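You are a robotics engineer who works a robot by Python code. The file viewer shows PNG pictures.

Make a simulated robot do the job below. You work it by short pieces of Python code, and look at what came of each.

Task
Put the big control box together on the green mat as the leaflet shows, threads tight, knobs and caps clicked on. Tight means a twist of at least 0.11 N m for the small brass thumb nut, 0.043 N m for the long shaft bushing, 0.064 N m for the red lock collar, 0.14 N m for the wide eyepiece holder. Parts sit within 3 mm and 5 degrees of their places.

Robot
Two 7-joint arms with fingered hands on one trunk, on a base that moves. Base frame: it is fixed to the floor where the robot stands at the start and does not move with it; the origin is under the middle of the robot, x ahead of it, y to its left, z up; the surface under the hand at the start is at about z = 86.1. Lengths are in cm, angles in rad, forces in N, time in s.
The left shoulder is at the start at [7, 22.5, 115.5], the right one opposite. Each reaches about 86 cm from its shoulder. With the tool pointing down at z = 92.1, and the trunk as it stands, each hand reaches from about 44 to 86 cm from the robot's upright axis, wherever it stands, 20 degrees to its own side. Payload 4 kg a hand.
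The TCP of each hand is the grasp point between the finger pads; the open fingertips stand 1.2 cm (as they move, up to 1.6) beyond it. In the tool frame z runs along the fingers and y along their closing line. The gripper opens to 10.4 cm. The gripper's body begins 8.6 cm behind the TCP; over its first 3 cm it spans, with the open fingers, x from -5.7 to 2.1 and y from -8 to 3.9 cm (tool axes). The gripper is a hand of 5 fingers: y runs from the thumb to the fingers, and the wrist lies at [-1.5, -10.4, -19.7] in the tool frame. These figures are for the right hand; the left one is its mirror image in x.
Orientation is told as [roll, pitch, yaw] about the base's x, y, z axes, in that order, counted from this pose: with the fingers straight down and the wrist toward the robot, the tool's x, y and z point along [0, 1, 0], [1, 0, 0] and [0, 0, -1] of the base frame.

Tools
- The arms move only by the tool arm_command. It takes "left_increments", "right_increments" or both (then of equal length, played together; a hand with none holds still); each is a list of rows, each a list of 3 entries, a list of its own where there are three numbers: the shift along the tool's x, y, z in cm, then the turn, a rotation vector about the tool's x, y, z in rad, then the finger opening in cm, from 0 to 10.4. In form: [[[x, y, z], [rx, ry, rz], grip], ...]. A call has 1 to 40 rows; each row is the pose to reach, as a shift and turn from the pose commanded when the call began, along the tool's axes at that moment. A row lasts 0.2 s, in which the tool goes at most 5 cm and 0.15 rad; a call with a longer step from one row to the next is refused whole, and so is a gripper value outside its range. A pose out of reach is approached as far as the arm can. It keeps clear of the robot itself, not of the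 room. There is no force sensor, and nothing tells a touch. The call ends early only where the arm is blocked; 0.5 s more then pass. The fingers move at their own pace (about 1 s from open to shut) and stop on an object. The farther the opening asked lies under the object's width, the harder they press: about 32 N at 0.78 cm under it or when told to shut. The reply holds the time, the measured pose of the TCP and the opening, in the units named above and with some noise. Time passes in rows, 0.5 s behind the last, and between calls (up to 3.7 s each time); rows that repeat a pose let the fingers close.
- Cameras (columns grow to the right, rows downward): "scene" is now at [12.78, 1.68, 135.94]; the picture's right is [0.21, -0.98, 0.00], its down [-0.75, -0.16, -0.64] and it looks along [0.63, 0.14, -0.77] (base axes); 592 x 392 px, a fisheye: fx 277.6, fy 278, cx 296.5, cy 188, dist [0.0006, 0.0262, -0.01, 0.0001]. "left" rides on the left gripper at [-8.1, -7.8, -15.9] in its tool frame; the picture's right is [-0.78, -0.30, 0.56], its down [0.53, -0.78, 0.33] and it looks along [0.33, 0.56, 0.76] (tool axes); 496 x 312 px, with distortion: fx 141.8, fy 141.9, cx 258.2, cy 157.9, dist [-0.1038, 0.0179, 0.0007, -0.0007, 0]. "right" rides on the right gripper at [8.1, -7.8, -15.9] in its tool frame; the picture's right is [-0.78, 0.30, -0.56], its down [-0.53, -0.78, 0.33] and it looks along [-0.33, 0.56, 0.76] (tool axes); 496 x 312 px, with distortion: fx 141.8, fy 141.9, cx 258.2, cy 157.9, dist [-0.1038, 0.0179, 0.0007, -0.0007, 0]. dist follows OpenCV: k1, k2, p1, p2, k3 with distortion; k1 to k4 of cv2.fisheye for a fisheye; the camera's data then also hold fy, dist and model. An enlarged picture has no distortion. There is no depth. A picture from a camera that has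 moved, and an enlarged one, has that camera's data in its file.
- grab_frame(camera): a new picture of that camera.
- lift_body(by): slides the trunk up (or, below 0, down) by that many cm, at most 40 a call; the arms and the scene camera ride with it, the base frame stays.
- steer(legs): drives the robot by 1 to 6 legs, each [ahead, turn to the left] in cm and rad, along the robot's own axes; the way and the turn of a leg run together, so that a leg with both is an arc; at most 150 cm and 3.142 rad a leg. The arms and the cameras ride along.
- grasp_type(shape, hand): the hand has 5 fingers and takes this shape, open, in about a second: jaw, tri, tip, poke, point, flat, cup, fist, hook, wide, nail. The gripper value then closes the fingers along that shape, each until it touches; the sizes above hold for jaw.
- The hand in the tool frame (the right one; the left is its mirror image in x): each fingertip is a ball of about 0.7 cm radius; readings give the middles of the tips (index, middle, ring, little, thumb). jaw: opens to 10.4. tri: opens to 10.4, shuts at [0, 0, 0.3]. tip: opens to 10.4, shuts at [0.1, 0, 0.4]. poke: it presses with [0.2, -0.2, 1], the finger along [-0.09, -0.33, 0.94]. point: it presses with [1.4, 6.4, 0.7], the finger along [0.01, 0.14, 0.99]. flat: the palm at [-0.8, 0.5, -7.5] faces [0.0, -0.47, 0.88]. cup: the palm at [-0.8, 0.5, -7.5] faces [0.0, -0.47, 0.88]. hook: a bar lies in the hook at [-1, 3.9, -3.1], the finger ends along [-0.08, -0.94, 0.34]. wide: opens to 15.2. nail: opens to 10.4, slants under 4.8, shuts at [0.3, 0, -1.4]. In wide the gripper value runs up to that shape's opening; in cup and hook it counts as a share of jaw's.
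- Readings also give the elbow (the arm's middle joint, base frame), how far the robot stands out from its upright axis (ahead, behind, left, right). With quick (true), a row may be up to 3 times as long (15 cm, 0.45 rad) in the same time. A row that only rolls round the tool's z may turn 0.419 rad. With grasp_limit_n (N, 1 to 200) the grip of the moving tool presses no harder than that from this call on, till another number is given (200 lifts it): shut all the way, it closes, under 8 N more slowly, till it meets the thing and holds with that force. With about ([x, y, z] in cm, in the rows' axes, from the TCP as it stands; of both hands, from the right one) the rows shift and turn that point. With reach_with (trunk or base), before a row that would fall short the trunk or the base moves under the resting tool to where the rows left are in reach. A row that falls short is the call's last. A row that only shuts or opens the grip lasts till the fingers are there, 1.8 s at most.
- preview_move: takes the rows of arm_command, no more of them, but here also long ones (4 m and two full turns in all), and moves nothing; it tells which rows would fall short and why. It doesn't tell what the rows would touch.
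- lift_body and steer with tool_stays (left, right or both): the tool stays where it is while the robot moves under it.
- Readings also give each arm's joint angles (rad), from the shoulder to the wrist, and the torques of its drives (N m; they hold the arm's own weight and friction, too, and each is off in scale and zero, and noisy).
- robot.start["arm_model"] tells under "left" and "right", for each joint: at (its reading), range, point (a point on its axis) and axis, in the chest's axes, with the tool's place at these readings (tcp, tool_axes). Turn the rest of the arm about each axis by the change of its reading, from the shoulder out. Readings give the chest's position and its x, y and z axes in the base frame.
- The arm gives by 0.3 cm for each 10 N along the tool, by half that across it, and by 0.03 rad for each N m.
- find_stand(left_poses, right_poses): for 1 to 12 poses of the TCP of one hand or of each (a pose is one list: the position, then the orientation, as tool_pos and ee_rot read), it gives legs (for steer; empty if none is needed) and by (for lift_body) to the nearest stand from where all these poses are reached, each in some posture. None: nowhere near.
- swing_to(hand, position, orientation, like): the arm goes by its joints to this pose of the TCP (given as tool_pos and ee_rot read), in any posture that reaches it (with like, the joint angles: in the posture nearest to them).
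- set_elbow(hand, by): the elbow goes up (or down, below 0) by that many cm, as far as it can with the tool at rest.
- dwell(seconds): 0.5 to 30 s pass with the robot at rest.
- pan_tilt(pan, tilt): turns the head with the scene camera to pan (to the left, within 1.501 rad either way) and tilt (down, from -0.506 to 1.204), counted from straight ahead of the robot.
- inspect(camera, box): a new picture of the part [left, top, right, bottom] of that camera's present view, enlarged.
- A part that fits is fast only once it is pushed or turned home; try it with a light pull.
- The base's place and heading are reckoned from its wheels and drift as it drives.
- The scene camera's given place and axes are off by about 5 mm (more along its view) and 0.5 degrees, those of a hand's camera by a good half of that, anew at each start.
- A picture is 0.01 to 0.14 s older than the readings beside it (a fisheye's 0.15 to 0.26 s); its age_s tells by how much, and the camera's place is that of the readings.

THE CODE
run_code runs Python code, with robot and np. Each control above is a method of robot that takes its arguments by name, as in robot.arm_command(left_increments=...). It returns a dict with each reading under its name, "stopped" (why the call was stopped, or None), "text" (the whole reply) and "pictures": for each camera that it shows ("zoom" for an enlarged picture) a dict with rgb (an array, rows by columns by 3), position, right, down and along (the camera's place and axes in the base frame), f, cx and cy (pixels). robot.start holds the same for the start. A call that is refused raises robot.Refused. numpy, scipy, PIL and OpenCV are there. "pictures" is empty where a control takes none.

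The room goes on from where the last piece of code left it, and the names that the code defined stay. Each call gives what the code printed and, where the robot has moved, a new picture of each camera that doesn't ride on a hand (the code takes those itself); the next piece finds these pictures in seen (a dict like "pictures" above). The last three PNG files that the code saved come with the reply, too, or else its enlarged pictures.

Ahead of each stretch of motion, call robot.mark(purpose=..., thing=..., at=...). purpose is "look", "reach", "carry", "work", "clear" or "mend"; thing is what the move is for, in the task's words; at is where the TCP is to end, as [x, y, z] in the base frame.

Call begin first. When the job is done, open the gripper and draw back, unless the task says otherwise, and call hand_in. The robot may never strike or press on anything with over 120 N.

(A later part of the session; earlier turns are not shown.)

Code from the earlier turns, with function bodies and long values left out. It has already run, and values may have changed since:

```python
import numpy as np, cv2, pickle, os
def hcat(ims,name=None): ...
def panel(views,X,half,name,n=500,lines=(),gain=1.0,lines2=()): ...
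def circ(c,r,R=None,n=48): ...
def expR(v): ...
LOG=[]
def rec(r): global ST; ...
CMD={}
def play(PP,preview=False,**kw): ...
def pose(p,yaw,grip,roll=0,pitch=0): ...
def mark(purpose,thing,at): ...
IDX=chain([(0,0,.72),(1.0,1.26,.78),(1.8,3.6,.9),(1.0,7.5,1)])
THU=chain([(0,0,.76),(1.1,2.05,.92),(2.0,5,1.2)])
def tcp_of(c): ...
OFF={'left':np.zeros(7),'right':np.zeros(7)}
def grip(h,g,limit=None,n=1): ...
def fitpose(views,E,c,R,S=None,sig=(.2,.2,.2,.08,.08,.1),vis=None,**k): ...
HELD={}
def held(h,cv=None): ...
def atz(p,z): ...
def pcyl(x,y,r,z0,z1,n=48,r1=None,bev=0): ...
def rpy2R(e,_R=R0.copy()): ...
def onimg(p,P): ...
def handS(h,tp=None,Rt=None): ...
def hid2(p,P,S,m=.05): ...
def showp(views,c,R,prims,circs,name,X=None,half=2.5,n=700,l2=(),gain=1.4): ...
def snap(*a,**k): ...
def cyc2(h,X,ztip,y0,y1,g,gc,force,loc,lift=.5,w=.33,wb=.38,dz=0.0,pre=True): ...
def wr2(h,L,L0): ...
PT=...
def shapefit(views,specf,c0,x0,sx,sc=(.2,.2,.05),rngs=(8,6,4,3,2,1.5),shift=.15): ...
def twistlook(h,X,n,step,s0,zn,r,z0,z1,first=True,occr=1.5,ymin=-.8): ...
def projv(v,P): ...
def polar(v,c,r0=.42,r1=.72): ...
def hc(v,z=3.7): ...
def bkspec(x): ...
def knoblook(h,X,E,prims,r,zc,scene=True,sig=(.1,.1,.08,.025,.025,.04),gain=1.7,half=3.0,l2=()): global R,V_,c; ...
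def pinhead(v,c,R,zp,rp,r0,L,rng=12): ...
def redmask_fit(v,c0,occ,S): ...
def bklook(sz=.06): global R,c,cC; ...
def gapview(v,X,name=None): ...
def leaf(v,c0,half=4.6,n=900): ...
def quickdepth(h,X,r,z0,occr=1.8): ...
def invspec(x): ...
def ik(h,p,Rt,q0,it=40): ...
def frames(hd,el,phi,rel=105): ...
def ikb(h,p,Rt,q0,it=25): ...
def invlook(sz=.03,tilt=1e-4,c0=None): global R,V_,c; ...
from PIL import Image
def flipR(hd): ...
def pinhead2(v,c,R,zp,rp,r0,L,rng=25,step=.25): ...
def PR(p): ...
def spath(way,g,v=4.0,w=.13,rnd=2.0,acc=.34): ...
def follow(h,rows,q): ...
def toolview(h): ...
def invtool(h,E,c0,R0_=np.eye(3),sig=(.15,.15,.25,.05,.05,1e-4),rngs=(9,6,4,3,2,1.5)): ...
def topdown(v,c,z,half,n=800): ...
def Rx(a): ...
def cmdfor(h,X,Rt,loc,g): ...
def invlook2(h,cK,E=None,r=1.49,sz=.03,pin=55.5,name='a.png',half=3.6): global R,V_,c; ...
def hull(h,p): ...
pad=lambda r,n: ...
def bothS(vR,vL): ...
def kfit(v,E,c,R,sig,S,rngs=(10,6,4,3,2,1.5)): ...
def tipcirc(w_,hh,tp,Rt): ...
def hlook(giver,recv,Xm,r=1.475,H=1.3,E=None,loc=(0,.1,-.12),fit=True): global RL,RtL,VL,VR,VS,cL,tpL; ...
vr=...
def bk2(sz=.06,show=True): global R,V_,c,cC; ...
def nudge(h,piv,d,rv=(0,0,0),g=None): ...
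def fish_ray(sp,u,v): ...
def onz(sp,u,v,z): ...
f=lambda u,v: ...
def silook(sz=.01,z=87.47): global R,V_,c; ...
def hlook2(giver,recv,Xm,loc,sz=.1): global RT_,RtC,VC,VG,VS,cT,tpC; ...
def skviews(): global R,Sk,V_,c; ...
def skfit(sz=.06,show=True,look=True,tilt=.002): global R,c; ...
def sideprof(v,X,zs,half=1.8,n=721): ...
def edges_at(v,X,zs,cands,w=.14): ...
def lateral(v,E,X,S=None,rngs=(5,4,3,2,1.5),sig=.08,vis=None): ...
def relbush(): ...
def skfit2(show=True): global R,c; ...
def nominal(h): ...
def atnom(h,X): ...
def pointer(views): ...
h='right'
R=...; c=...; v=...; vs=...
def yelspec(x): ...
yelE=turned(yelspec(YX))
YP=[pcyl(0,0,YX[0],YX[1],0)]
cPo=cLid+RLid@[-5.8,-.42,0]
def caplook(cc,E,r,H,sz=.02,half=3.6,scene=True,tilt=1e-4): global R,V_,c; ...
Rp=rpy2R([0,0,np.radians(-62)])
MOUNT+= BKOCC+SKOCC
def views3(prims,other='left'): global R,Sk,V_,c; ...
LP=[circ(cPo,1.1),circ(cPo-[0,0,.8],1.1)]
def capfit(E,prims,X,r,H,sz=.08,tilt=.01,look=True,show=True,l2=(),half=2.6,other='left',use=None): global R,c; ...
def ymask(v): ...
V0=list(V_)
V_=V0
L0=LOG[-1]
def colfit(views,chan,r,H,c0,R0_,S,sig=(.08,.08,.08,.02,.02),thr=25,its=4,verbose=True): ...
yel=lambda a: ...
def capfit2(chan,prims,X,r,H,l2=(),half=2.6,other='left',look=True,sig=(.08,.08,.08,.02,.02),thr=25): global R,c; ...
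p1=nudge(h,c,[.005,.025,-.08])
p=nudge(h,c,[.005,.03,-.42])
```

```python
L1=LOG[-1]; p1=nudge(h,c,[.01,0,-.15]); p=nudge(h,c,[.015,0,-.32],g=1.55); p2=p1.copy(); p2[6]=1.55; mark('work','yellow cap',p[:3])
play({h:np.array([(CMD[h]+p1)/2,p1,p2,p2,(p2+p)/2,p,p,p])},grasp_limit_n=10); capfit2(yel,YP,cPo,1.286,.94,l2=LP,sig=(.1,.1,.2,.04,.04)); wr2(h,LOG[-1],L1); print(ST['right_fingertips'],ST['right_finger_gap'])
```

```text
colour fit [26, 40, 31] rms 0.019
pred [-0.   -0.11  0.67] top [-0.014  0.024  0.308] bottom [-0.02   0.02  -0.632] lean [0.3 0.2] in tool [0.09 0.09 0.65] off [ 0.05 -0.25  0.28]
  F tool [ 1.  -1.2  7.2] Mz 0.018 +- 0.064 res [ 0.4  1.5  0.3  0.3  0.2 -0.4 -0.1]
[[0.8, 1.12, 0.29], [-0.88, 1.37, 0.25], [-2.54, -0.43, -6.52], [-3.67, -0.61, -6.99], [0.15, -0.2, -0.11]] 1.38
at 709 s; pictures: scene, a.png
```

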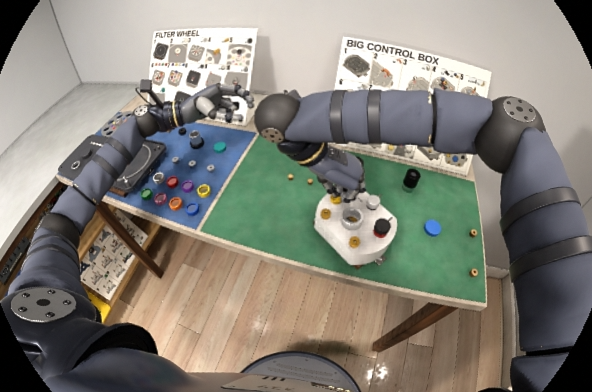

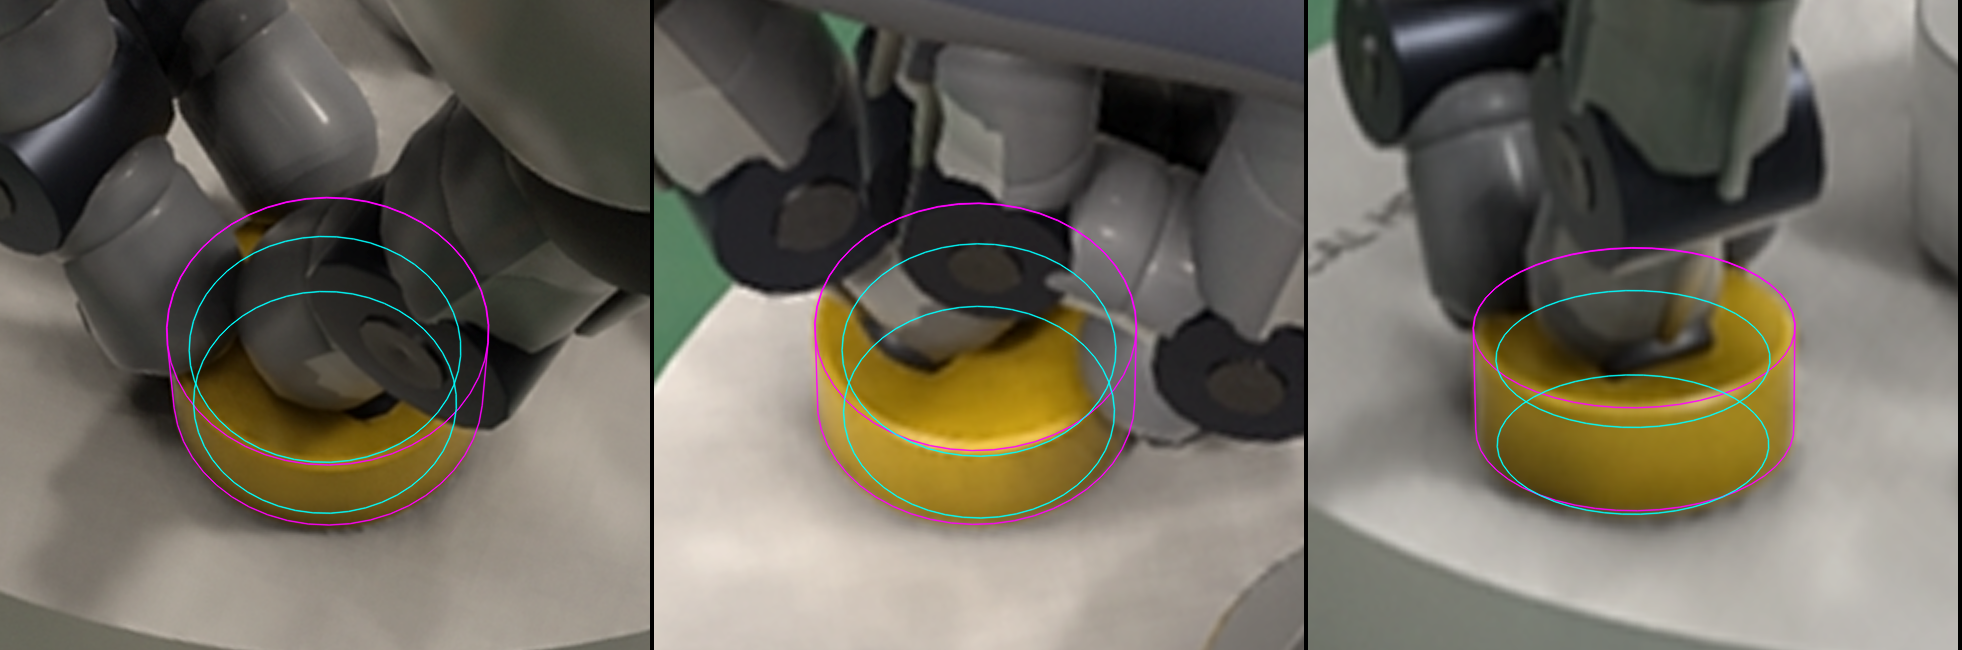

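```python
Va=list(V_); p=nudge(h,c,[0,0,-.2]); play({h:np.array([(CMD[h]+p)/2,p,p,p])})
HELD[h]=(np.array([.09,.09,.6]),np.diag([1.,-1,-1]))
capfit2(yel,YP,cPo,1.286,.94,l2=LP,sig=(.1,.1,.3,.04,.04)); wr2(h,LOG[-1],L1); print(ST['right_fingertips'],ST['right_finger_gap'])
```

```text
colour fit [30, 27, 48] rms 0.018
pred [0.04 0.07 0.39] top [0.004 0.032 0.305] bottom [ 0.011  0.025 -0.635] lean [-0.4  0.4] in tool [0.04 0.1  0.69] off [ 0.1  -0.2   0.51]
  F tool [ 0.8 -0.9  9.6] Mz 0.085 +- 0.064 res [ 0.2  0.7  0.2 -0.1  0.2 -0.2 -0.1]
[[0.8, 1.12, 0.29], [-0.85, 1.35, 0.37], [-2.37, -0.74, -6.02], [-3.68, -0.86, -6.47], [0.06, -0.88, 0.22]] 1.32
at 710 s; pictures: scene, a.png
```

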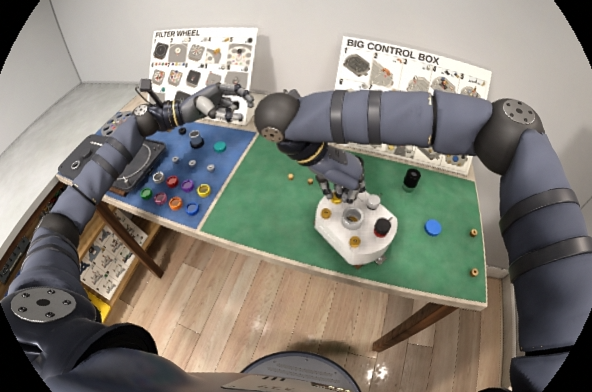

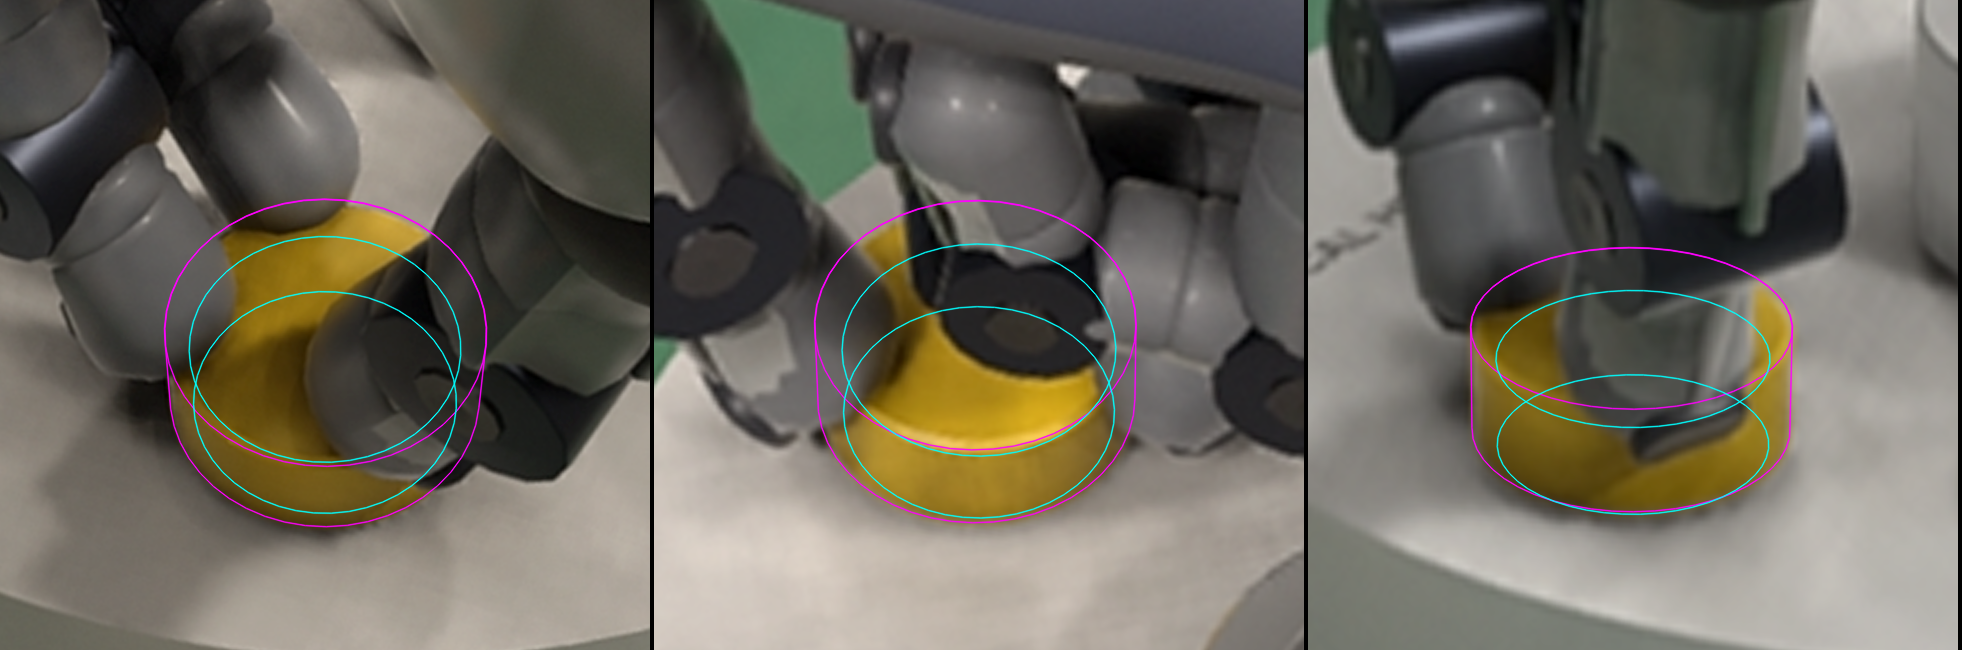

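```python
Vp=list(V_); zc=CMD[h][2]; print(CMD[h])
pu=atz(CMD[h],94.0); po=pu.copy(); po[6]=3.0; pd=atz(po,93.55); pd[:3]+=Rp@[0,-.03,0]
rows=[atz(CMD[h],93.75),pu,po,atz(po,93.75),pd,pd]+[np.r_[pd[:6],g] for g in (2.6,2.25,1.9,1.9)]
play({h:np.array(rows)},grasp_limit_n=2.5); L1=LOG[-1]; HELD[h]=(np.array([.04,.2,.3]),np.diag([1.,-1,-1]))
capfit2(yel,YP,cPo,1.286,.94,l2=LP,sig=(.1,.1,.3,.04,.04)); print(ST['right_fingertips'],ST['right_finger_gap']); Vn=list(V_)
```

```text
[49.52  13.636 93.398  0.     0.    -1.082  1.55 ]
  colour fit [42, 34, 19] rms 0.020
pred [-0.04 -0.04  0.33] top [-0.009  0.012  0.284] bottom [-0.009  0.034 -0.656] lean [ 0.  -1.4] in tool [0.09 0.17 0.35] off [ 0.03 -0.22  0.  ]
[[0.94, 1.76, 0.42], [-0.94, 1.82, 0.32], [-2.46, -0.51, -5.92], [-3.74, -0.65, -6.45], [0.02, -1.76, 0.24]] 2.35
at 713 s; pictures: scene, a.png
```

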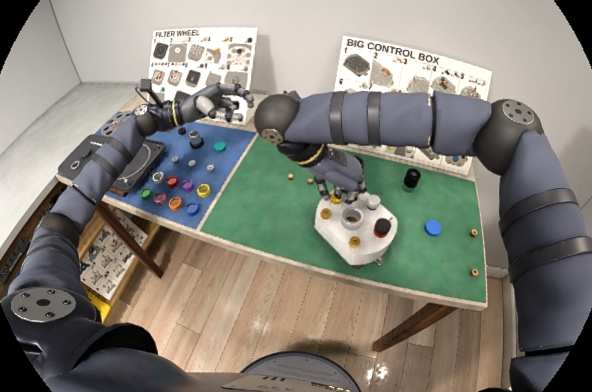

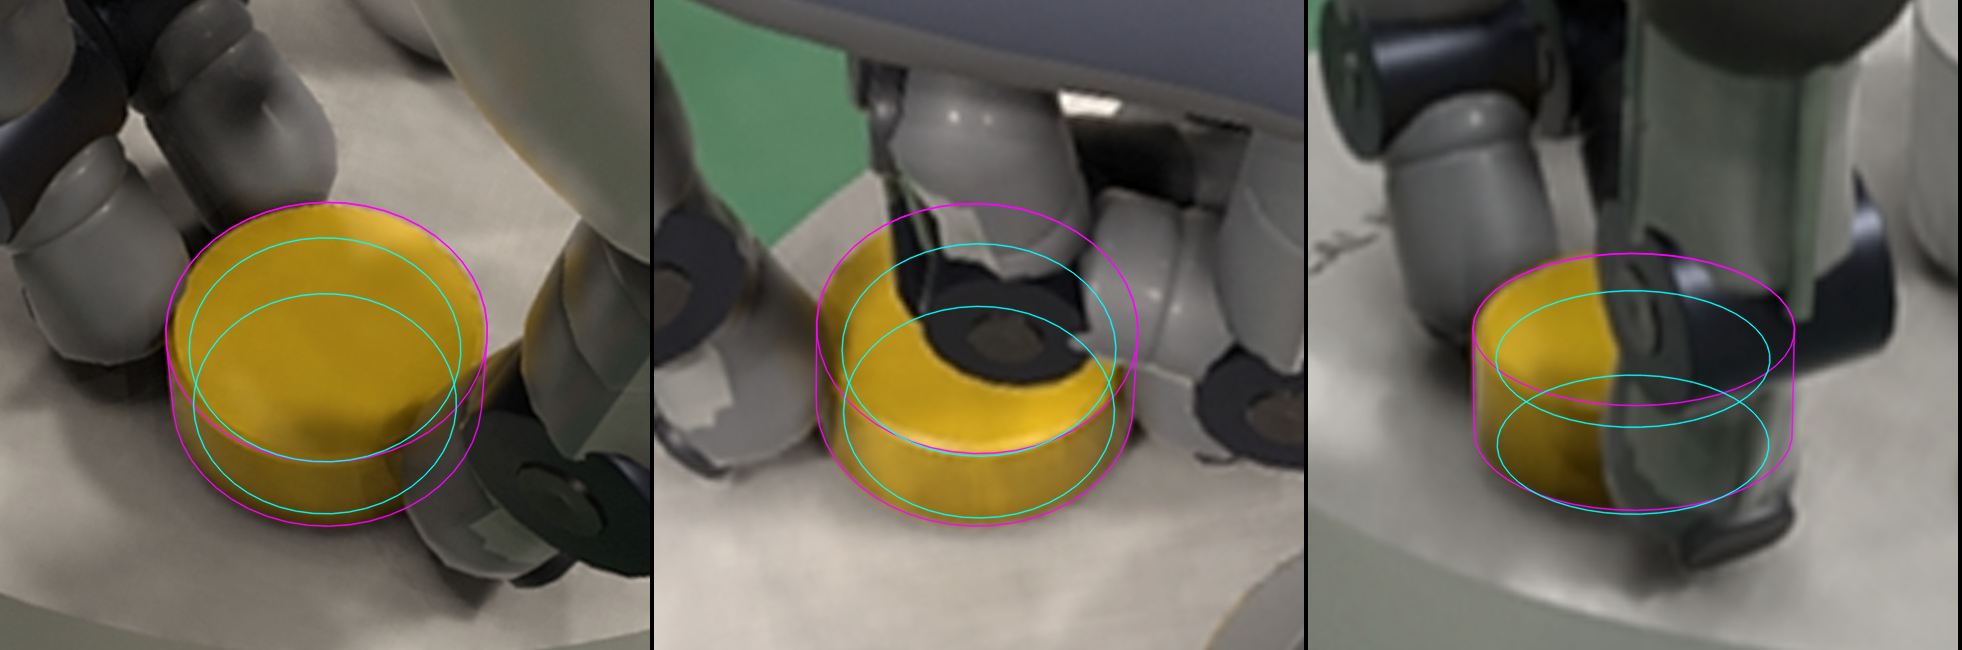

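```python
p=CMD[h].copy(); play({h:np.array([atz(p,p[2]+d) for d in (.12,.25,.25,.25)])})
capfit2(yel,YP,cPo,1.286,.94,l2=LP,sig=(.1,.1,.3,.04,.04)); wr2(h,LOG[-1],L1); print(ST['right_fingertips'],ST['right_finger_gap'])
```

```text
colour fit [49, 36, 22] rms 0.020
pred [-0.07 -0.05  0.61] top [-0.017  0.019  0.294] bottom [-0.002  0.04  -0.646] lean [-1.  -1.2] in tool [0.12 0.17 0.61] off [ 0.   -0.22  0.02]
  F tool [ 0.5  0.3 -0.3] Mz 0.009 +- 0.064 res [ 0.2 -0.1 -0.2  0.8 -0.2  0.   0.2]
[[0.94, 1.76, 0.42], [-0.94, 1.82, 0.32], [-2.46, -0.51, -5.92], [-3.74, -0.65, -6.45], [-0.07, -1.74, 0.32]] 2.3
at 714 s; pictures: scene, a.png
```

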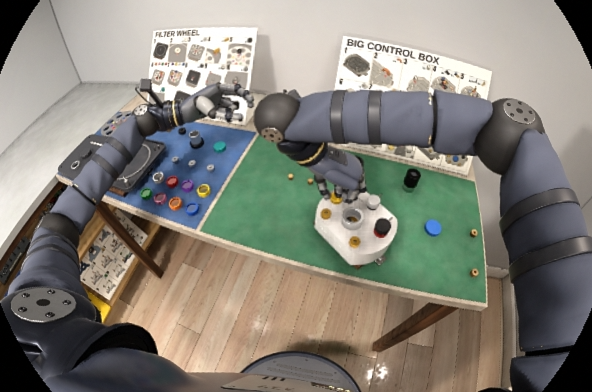

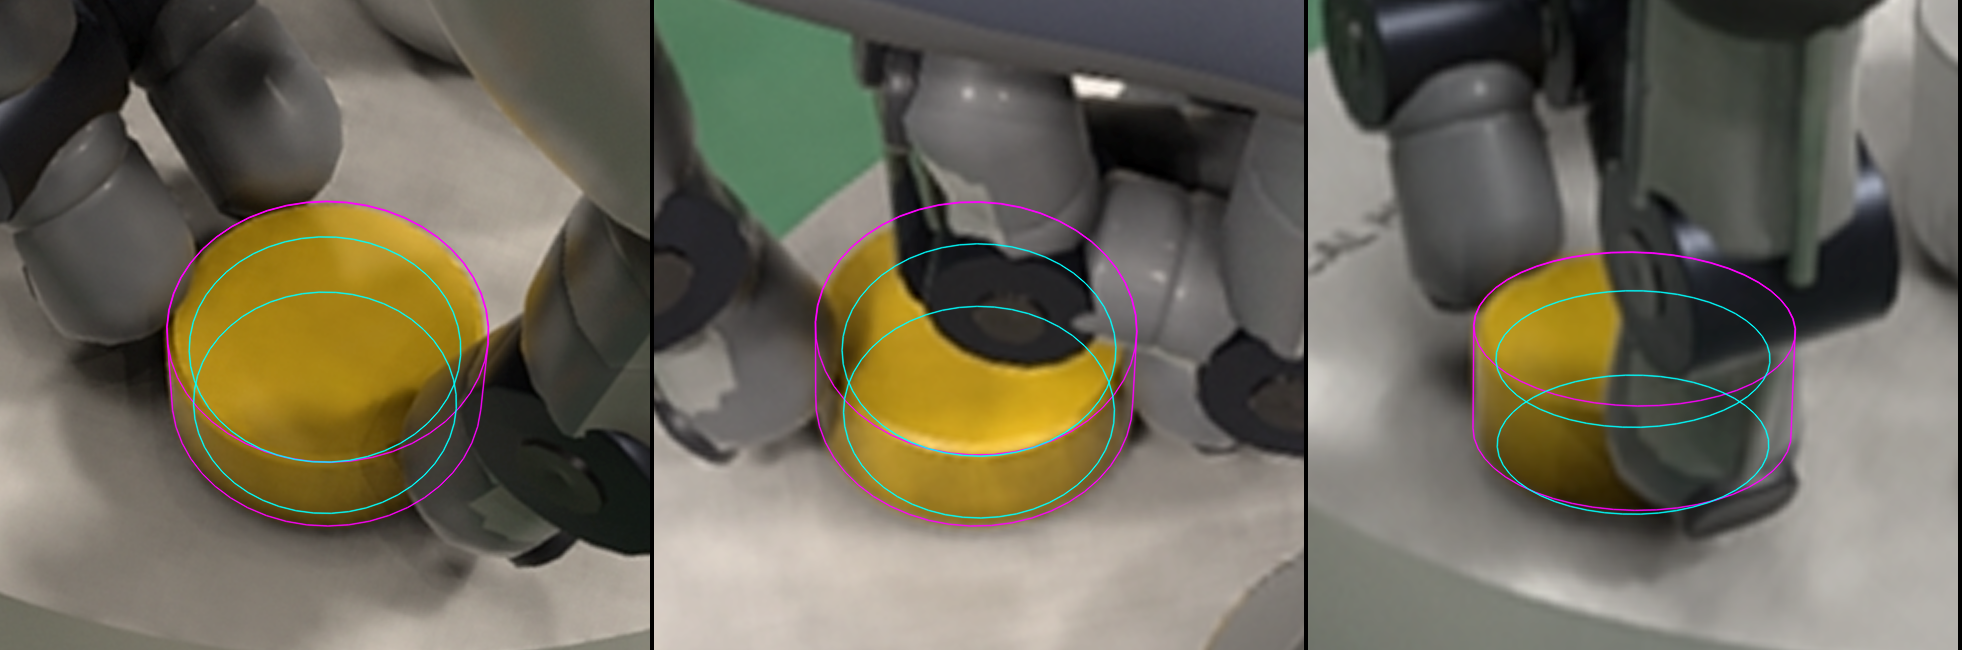

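```python
po=CMD[h].copy(); po[6]=2.9; pd=atz(po,93.42); pd[:3]+=Rp@[.05,0,0]
play({h:np.array([po,atz(po,93.6),pd,pd]+[np.r_[pd[:6],g] for g in (2.4,1.7,1.7)])},grasp_limit_n=5); L1=LOG[-1]
HELD[h]=(np.array([.04,.17,.22]),np.diag([1.,-1,-1])); capfit2(yel,YP,cPo,1.286,.94,l2=LP,sig=(.1,.1,.3,.04,.04)); print(np.array(ST['right_fingertips'])[[0,1,4]].tolist(),ST['right_finger_gap'])
if ST['right_fingertips'][4][1]<-1.4:
    p=CMD[h].copy(); play({h:np.array([atz(p,p[2]+d) for d in (.1,.2,.2,.2)])})
    capfit2(yel,YP,cPo,1.286,.94,l2=LP,sig=(.1,.1,.3,.04,.04)); wr2(h,LOG[-1],L1); print(np.array(ST['right_fingertips'])[[0,1,4]].tolist(),ST['right_finger_gap'])
```

```text
colour fit [40, 33, 21] rms 0.017
pred [-0.    0.05  0.34] top [-0.016  0.021  0.294] bottom [-0.023  0.028 -0.646] lean [ 0.4 -0.4] in tool [0.01 0.19 0.26] off [ 0.04 -0.17  0.06]
[[0.88, 1.63, 0.39], [-0.9, 1.77, 0.3], [-0.11, -1.82, 0.13]] 2.3
  colour fit [40, 32, 19] rms 0.017
pred [0.03 0.02 0.43] top [-0.015  0.017  0.301] bottom [-0.014  0.041 -0.638] lean [-0.  -1.5] in tool [0.   0.15 0.35] off [ 0.07 -0.21 -0.05]
  F tool [-0.  -0.7 -1.9] Mz -0.011 +- 0.064 res [ 0.5  0.2 -0.2  0.   0.1 -0.1 -0. ]
[[0.88, 1.63, 0.39], [-0.75, 1.77, 0.41], [-0.11, -1.82, 0.13]] 2.22
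at 718 s; pictures: scene, a.png
```

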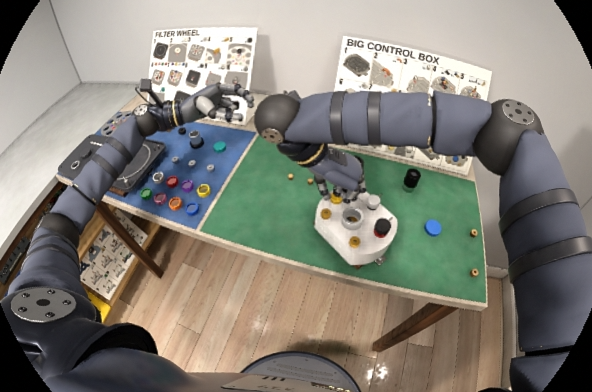

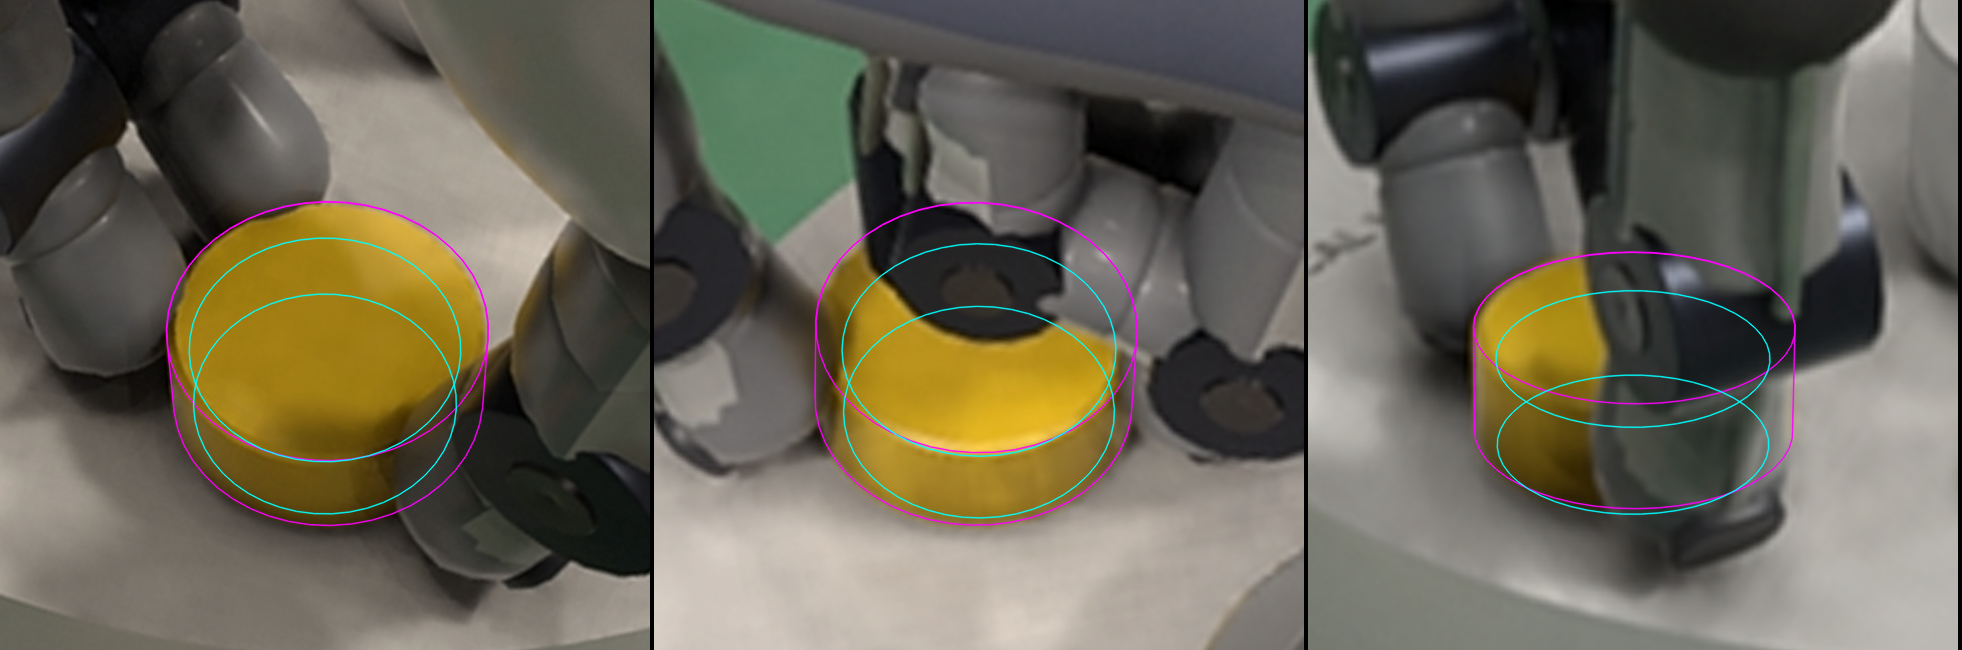

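```python
YOCC=[pcyl(cPo[0],cPo[1],1.45,92.1,93.35)]; MOUNT+=YOCC
p0=CMD['right'].copy(); p0[2]-=.05; p0[6]=3.0
pw=pose([61,-23,98],-25,3.0)
rR=np.vstack([p0,spath([PR(p0),PR(atz(p0,99)),PR(pose([55,-5,100],-45,0)),PR(pw)],3.0,v=3.5,w=.1,acc=.25,rnd=2.5)])
cH=np.array([65.45,14.15,89.08]); OFF['left'][:3]=[.15,-.25,0]
Rh=rpy2R([0,0,np.radians(50)]); pH=cmdfor('left',cH,Rh,[0,.1,2.2],5.4)
rl=spath([PR(CMD['left']),PR(pose([62,24,100],35,0)),PR(atz(pH,94.5)),PR(pH)],5.4,v=2.5,w=.125,acc=.25,rnd=2.5)
rL=np.vstack([np.tile(CMD['left'],(6,1)),rl,pH]); n=max(len(rR),len(rL)); print(len(rR),len(rL))
A=pad(rR,n); B=pad(rL,n)
print([float(round(np.linalg.norm(hull('right',a)[:,None]-hull('left',b)[None],axis=2).min(),1)) for a,b in zip(A,B)])
print([float(round(hull('left',p)[:,2].min(),1)) for p in B[::2]],max(hull('left',p)[:,0].max() for p in B).round(1))
print(play({'right':A,'left':B},preview=True)[:300])
```

```text
17 28
[9.0, 9.4, 10.4, 12.1, 14.3, 16.7, 19.3, 21.8, 24.2, 26.1, 28.0, 29.8, 31.0, 32.0, 30.7, 28.6, 25.7, 22.2, 19.2, 16.8, 15.1, 14.0, 11.8, 9.9, 9.0, 9.2, 9.4, 9.4]
[98.8, 98.8, 98.8, 98.9, 99.4, 100.2, 101.2, 100.8, 99.8, 98.9, 97.1, 94.7, 91.9, 90.1] 70.7
every row is in reach
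left fingertips at the last pose, as now bent (base frame): [[67.3, 15.4, 90.9], [66.0, 16.6, 90.9], [62.8, 15.3, 96.8], [61.9, 15.9, 97.5], [63.6, 12.4, 91.0]]
right fingertips at the last pose, as now bent (base frame): [[62.9, -22.9, 97.6], [62.3, -24.5, 97.6], [59.4, -25.0,
at 718 s; pictures: scene
```

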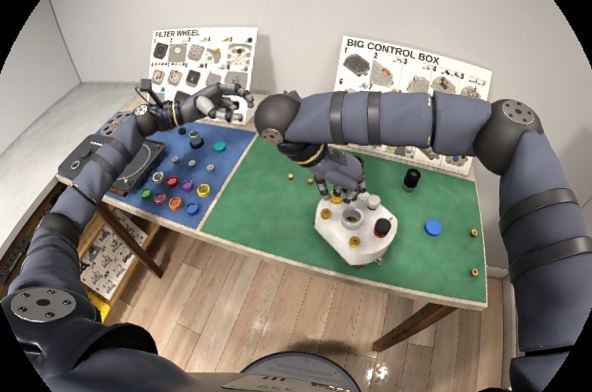

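```python
import inspect as _i
print(len(A),len(B),pH)
print({k:(np.round(v[0],2) if isinstance(v,(tuple,list)) else v) for k,v in CMD.items()})
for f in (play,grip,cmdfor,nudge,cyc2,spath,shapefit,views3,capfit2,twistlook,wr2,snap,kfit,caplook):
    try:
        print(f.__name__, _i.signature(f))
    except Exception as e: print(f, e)
print(PT)
print(MOUNT)
```

```text
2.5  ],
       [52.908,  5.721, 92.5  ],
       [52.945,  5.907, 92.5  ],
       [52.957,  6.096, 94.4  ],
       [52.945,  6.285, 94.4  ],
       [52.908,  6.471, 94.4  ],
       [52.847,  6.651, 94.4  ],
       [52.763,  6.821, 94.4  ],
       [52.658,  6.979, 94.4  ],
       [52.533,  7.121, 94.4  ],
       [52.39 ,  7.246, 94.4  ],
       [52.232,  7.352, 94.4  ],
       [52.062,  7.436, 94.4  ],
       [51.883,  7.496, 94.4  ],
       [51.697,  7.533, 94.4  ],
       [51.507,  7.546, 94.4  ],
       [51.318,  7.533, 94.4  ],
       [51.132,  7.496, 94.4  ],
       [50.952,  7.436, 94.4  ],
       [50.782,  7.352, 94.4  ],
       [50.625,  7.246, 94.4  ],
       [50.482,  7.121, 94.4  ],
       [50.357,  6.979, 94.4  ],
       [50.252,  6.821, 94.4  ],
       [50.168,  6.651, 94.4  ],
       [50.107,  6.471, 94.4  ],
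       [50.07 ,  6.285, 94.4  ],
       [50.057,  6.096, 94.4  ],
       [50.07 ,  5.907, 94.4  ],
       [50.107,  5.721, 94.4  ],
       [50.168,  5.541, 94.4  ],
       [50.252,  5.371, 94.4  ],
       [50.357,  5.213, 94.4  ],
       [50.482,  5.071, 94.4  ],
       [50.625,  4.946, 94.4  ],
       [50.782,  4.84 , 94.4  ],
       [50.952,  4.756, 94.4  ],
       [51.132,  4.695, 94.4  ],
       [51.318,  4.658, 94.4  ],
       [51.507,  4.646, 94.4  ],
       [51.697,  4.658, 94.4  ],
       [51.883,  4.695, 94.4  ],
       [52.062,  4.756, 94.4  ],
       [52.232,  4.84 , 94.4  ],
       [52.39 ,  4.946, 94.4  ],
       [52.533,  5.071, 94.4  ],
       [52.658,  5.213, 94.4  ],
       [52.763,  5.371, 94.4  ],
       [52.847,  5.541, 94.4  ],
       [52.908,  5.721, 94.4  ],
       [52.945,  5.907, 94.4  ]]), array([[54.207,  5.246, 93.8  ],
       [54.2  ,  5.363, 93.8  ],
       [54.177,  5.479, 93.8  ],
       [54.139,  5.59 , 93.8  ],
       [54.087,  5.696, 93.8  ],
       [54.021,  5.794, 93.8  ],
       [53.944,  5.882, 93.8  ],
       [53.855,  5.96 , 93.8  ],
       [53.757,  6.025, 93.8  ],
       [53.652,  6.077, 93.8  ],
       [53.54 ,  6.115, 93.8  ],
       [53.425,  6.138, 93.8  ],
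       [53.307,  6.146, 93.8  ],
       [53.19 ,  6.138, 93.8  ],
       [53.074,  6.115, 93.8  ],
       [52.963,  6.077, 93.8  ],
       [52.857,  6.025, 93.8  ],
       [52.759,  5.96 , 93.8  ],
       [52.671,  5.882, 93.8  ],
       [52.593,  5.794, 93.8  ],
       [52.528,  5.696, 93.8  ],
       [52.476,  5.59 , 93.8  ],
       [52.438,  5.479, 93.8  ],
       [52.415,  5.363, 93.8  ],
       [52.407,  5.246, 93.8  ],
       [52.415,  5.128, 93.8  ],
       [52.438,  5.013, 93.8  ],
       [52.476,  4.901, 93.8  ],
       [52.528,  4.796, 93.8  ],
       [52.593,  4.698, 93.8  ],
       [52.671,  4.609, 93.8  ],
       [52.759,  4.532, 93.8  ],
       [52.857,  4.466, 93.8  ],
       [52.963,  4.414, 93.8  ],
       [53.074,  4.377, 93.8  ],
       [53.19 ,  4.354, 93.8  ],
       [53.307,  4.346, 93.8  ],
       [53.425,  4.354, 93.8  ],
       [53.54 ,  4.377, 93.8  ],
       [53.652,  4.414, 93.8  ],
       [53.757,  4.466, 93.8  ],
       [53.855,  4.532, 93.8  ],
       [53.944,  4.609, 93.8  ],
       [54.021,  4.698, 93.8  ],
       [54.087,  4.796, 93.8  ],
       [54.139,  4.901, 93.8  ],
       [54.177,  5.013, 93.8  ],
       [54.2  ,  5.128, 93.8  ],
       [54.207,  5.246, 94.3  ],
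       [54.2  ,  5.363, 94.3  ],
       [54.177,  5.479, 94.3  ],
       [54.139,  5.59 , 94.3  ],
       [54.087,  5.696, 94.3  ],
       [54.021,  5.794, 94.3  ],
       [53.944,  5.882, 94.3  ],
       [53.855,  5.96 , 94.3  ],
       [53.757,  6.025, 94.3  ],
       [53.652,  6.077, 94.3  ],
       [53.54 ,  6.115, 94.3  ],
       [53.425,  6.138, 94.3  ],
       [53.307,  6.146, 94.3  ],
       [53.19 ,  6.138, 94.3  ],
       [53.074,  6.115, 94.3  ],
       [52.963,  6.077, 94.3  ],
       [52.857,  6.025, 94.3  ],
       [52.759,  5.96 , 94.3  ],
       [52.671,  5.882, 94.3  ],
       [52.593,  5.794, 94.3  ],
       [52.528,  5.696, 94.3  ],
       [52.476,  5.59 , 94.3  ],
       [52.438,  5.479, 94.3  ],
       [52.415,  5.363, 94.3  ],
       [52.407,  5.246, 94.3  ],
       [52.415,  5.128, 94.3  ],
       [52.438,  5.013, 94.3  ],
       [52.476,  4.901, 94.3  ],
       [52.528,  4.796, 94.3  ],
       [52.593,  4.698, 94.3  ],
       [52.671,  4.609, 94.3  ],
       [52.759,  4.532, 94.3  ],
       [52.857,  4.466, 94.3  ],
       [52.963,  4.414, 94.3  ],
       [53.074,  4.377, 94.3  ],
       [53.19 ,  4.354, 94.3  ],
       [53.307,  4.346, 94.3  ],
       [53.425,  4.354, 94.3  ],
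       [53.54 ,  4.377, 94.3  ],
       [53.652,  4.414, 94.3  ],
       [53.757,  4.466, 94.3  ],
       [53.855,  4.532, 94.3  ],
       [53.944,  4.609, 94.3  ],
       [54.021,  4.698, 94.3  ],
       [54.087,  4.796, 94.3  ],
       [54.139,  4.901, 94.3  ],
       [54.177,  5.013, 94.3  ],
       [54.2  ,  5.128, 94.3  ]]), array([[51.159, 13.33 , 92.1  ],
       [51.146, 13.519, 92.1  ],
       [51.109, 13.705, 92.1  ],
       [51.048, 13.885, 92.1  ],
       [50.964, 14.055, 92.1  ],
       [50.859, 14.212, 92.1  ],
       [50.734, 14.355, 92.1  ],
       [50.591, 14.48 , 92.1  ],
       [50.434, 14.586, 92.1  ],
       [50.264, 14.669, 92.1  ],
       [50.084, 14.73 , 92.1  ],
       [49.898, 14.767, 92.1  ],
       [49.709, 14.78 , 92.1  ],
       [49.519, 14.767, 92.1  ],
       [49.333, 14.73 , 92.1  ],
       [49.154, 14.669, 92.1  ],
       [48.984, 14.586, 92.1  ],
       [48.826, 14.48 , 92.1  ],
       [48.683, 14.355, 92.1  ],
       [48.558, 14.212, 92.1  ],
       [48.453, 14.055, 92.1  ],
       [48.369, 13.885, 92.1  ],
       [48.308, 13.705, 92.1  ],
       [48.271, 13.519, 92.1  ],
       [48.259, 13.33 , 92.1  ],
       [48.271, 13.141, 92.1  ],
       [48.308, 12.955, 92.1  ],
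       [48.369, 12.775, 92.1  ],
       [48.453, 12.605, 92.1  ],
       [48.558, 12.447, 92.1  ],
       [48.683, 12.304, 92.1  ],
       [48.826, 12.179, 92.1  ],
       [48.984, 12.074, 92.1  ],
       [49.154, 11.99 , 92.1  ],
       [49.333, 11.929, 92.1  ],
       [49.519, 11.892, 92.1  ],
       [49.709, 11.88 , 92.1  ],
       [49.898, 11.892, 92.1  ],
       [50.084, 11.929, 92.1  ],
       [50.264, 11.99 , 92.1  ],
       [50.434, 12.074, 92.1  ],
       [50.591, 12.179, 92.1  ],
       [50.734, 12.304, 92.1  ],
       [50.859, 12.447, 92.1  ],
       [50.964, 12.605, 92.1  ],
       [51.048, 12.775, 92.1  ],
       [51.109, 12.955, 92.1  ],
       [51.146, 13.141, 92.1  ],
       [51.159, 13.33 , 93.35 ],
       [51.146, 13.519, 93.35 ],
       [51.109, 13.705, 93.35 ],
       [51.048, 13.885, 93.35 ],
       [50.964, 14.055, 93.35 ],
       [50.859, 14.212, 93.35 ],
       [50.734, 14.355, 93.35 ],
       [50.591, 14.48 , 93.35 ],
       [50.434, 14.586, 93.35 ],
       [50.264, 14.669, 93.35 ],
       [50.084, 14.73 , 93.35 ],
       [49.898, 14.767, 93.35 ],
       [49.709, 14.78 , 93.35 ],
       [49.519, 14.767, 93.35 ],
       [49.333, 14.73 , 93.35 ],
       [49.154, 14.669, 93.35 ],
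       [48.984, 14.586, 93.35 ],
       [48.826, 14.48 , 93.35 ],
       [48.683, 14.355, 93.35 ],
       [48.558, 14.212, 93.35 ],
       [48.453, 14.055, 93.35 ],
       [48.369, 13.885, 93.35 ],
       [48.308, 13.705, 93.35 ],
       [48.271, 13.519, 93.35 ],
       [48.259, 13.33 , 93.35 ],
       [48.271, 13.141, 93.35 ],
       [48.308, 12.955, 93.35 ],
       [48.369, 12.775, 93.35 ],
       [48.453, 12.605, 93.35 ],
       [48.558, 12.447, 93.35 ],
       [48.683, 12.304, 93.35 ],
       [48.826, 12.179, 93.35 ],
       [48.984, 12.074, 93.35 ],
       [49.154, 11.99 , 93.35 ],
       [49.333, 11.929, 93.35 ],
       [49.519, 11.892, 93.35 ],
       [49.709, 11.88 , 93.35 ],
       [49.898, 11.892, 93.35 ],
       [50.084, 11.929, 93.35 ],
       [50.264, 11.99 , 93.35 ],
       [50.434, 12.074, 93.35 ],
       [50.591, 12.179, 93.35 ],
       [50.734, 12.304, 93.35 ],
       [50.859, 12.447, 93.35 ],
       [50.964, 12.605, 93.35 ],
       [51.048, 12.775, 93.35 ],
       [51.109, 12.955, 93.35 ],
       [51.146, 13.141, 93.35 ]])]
at 718 s; pictures: none, as the robot has not moved
```

```python
mark('reach','eyepiece holder',pH[:3]); play({'right':A,'left':B}); h='left'
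print(ST['time_s'],ST['left_tool_pos'],ST['right_tool_pos'],ST['left_finger_gap'])
cH=np.array([65.45,14.15,89.08])
v=snap('left',cH-[0,0,1.5],5,1.2,add=False); vs=snap('scene',cH-[0,0,1.5],5,1.2,add=False); vr=snap('right',cH-[0,0,1.5],5,1.2,add=False)
hcat([panel([w_],cH-[0,0,1.3],4,'t.png',650,gain=1.1,lines=[circ(cH,2.26),circ(cH,1.6),circ(cH-[0,0,2.98],2.45)]) for w_ in (v,vs,vr)],'a.png')
```

```text
724.4 [65.29, 14.25, 91.34] [61.02, -23.01, 98.1] 5.26
Traceback (most recent call last):
  File "code416", line 4, in <module>
    v=snap('left',cH-[0,0,1.5],5,1.2,add=False); vs=snap('scene',cH-[0,0,1.5],5,1.2,add=False); vr=snap('right',cH-[0,0,1.5],5,1.2,add=False)
                                                                                                   ~~~~^^^^^^^^^^^^^^^^^^^^^^^^^^^^^^^^^^^^^^
  File "code177", line 13, in snap
    def snap(*a,**k): return quiet(_snap,*a,**k)
                             ~~~~~^^^^^^^^^^^^^^
  File "code177", line 11, in quiet
    with contextlib.redirect_stdout(io.StringIO()): return f(*a,**k)
                                                           ~^^^^^^^^
  File "code28", line 3, in snap
    v=vlook(cam,X,half,aspect=aspect,**k)
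ValueError: zero-size array to reduction operation minimum which has no identity
at 724 s; pictures: scene, 8736_zoom.png, 8737_zoom.png, 8739_zoom.png
```

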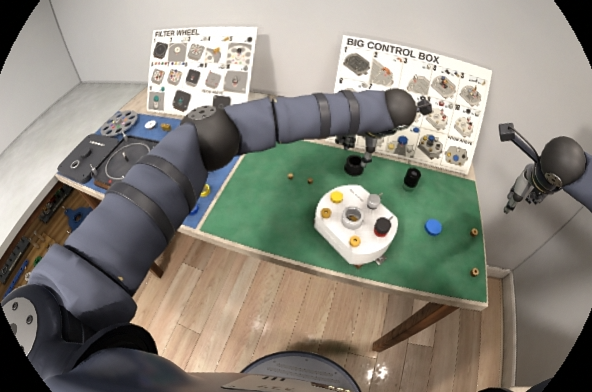

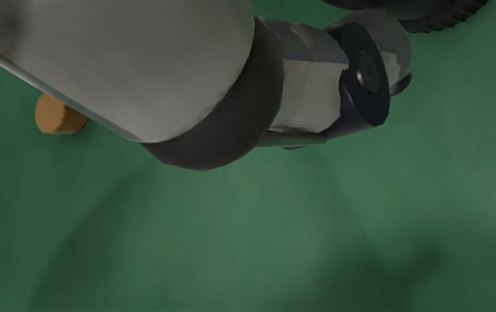

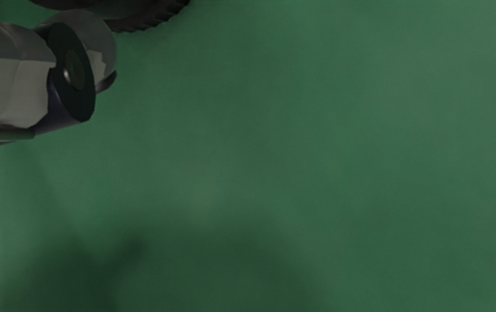

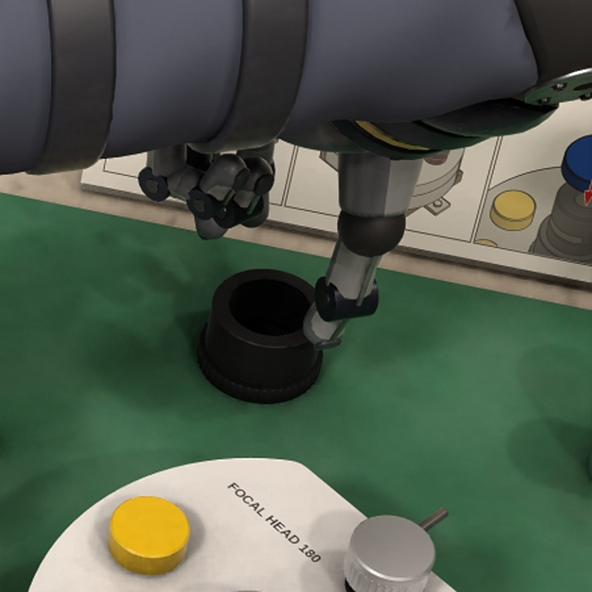

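```python
hcat([panel([w_],cH-[0,0,1.3],4,'t.png',800,gain=1.5,lines=[circ(cH,2.26),circ(cH,1.6),circ(cH-[0,0,2.98],2.45)]) for w_ in (v,vs)],'a.png')
r=robot.inspect(camera='scene',box=[375,105,485,178]); Image.fromarray(r['pictures']['zoom']['rgb']).resize((1184,784),Image.LANCZOS).save('b.png')
r=robot.grab_frame(camera='left'); Image.fromarray(r['pictures']['left']['rgb']).resize((992,624),Image.LANCZOS).save('c.png')
```

```text
at 724 s; pictures: a.png, b.png, c.png
```

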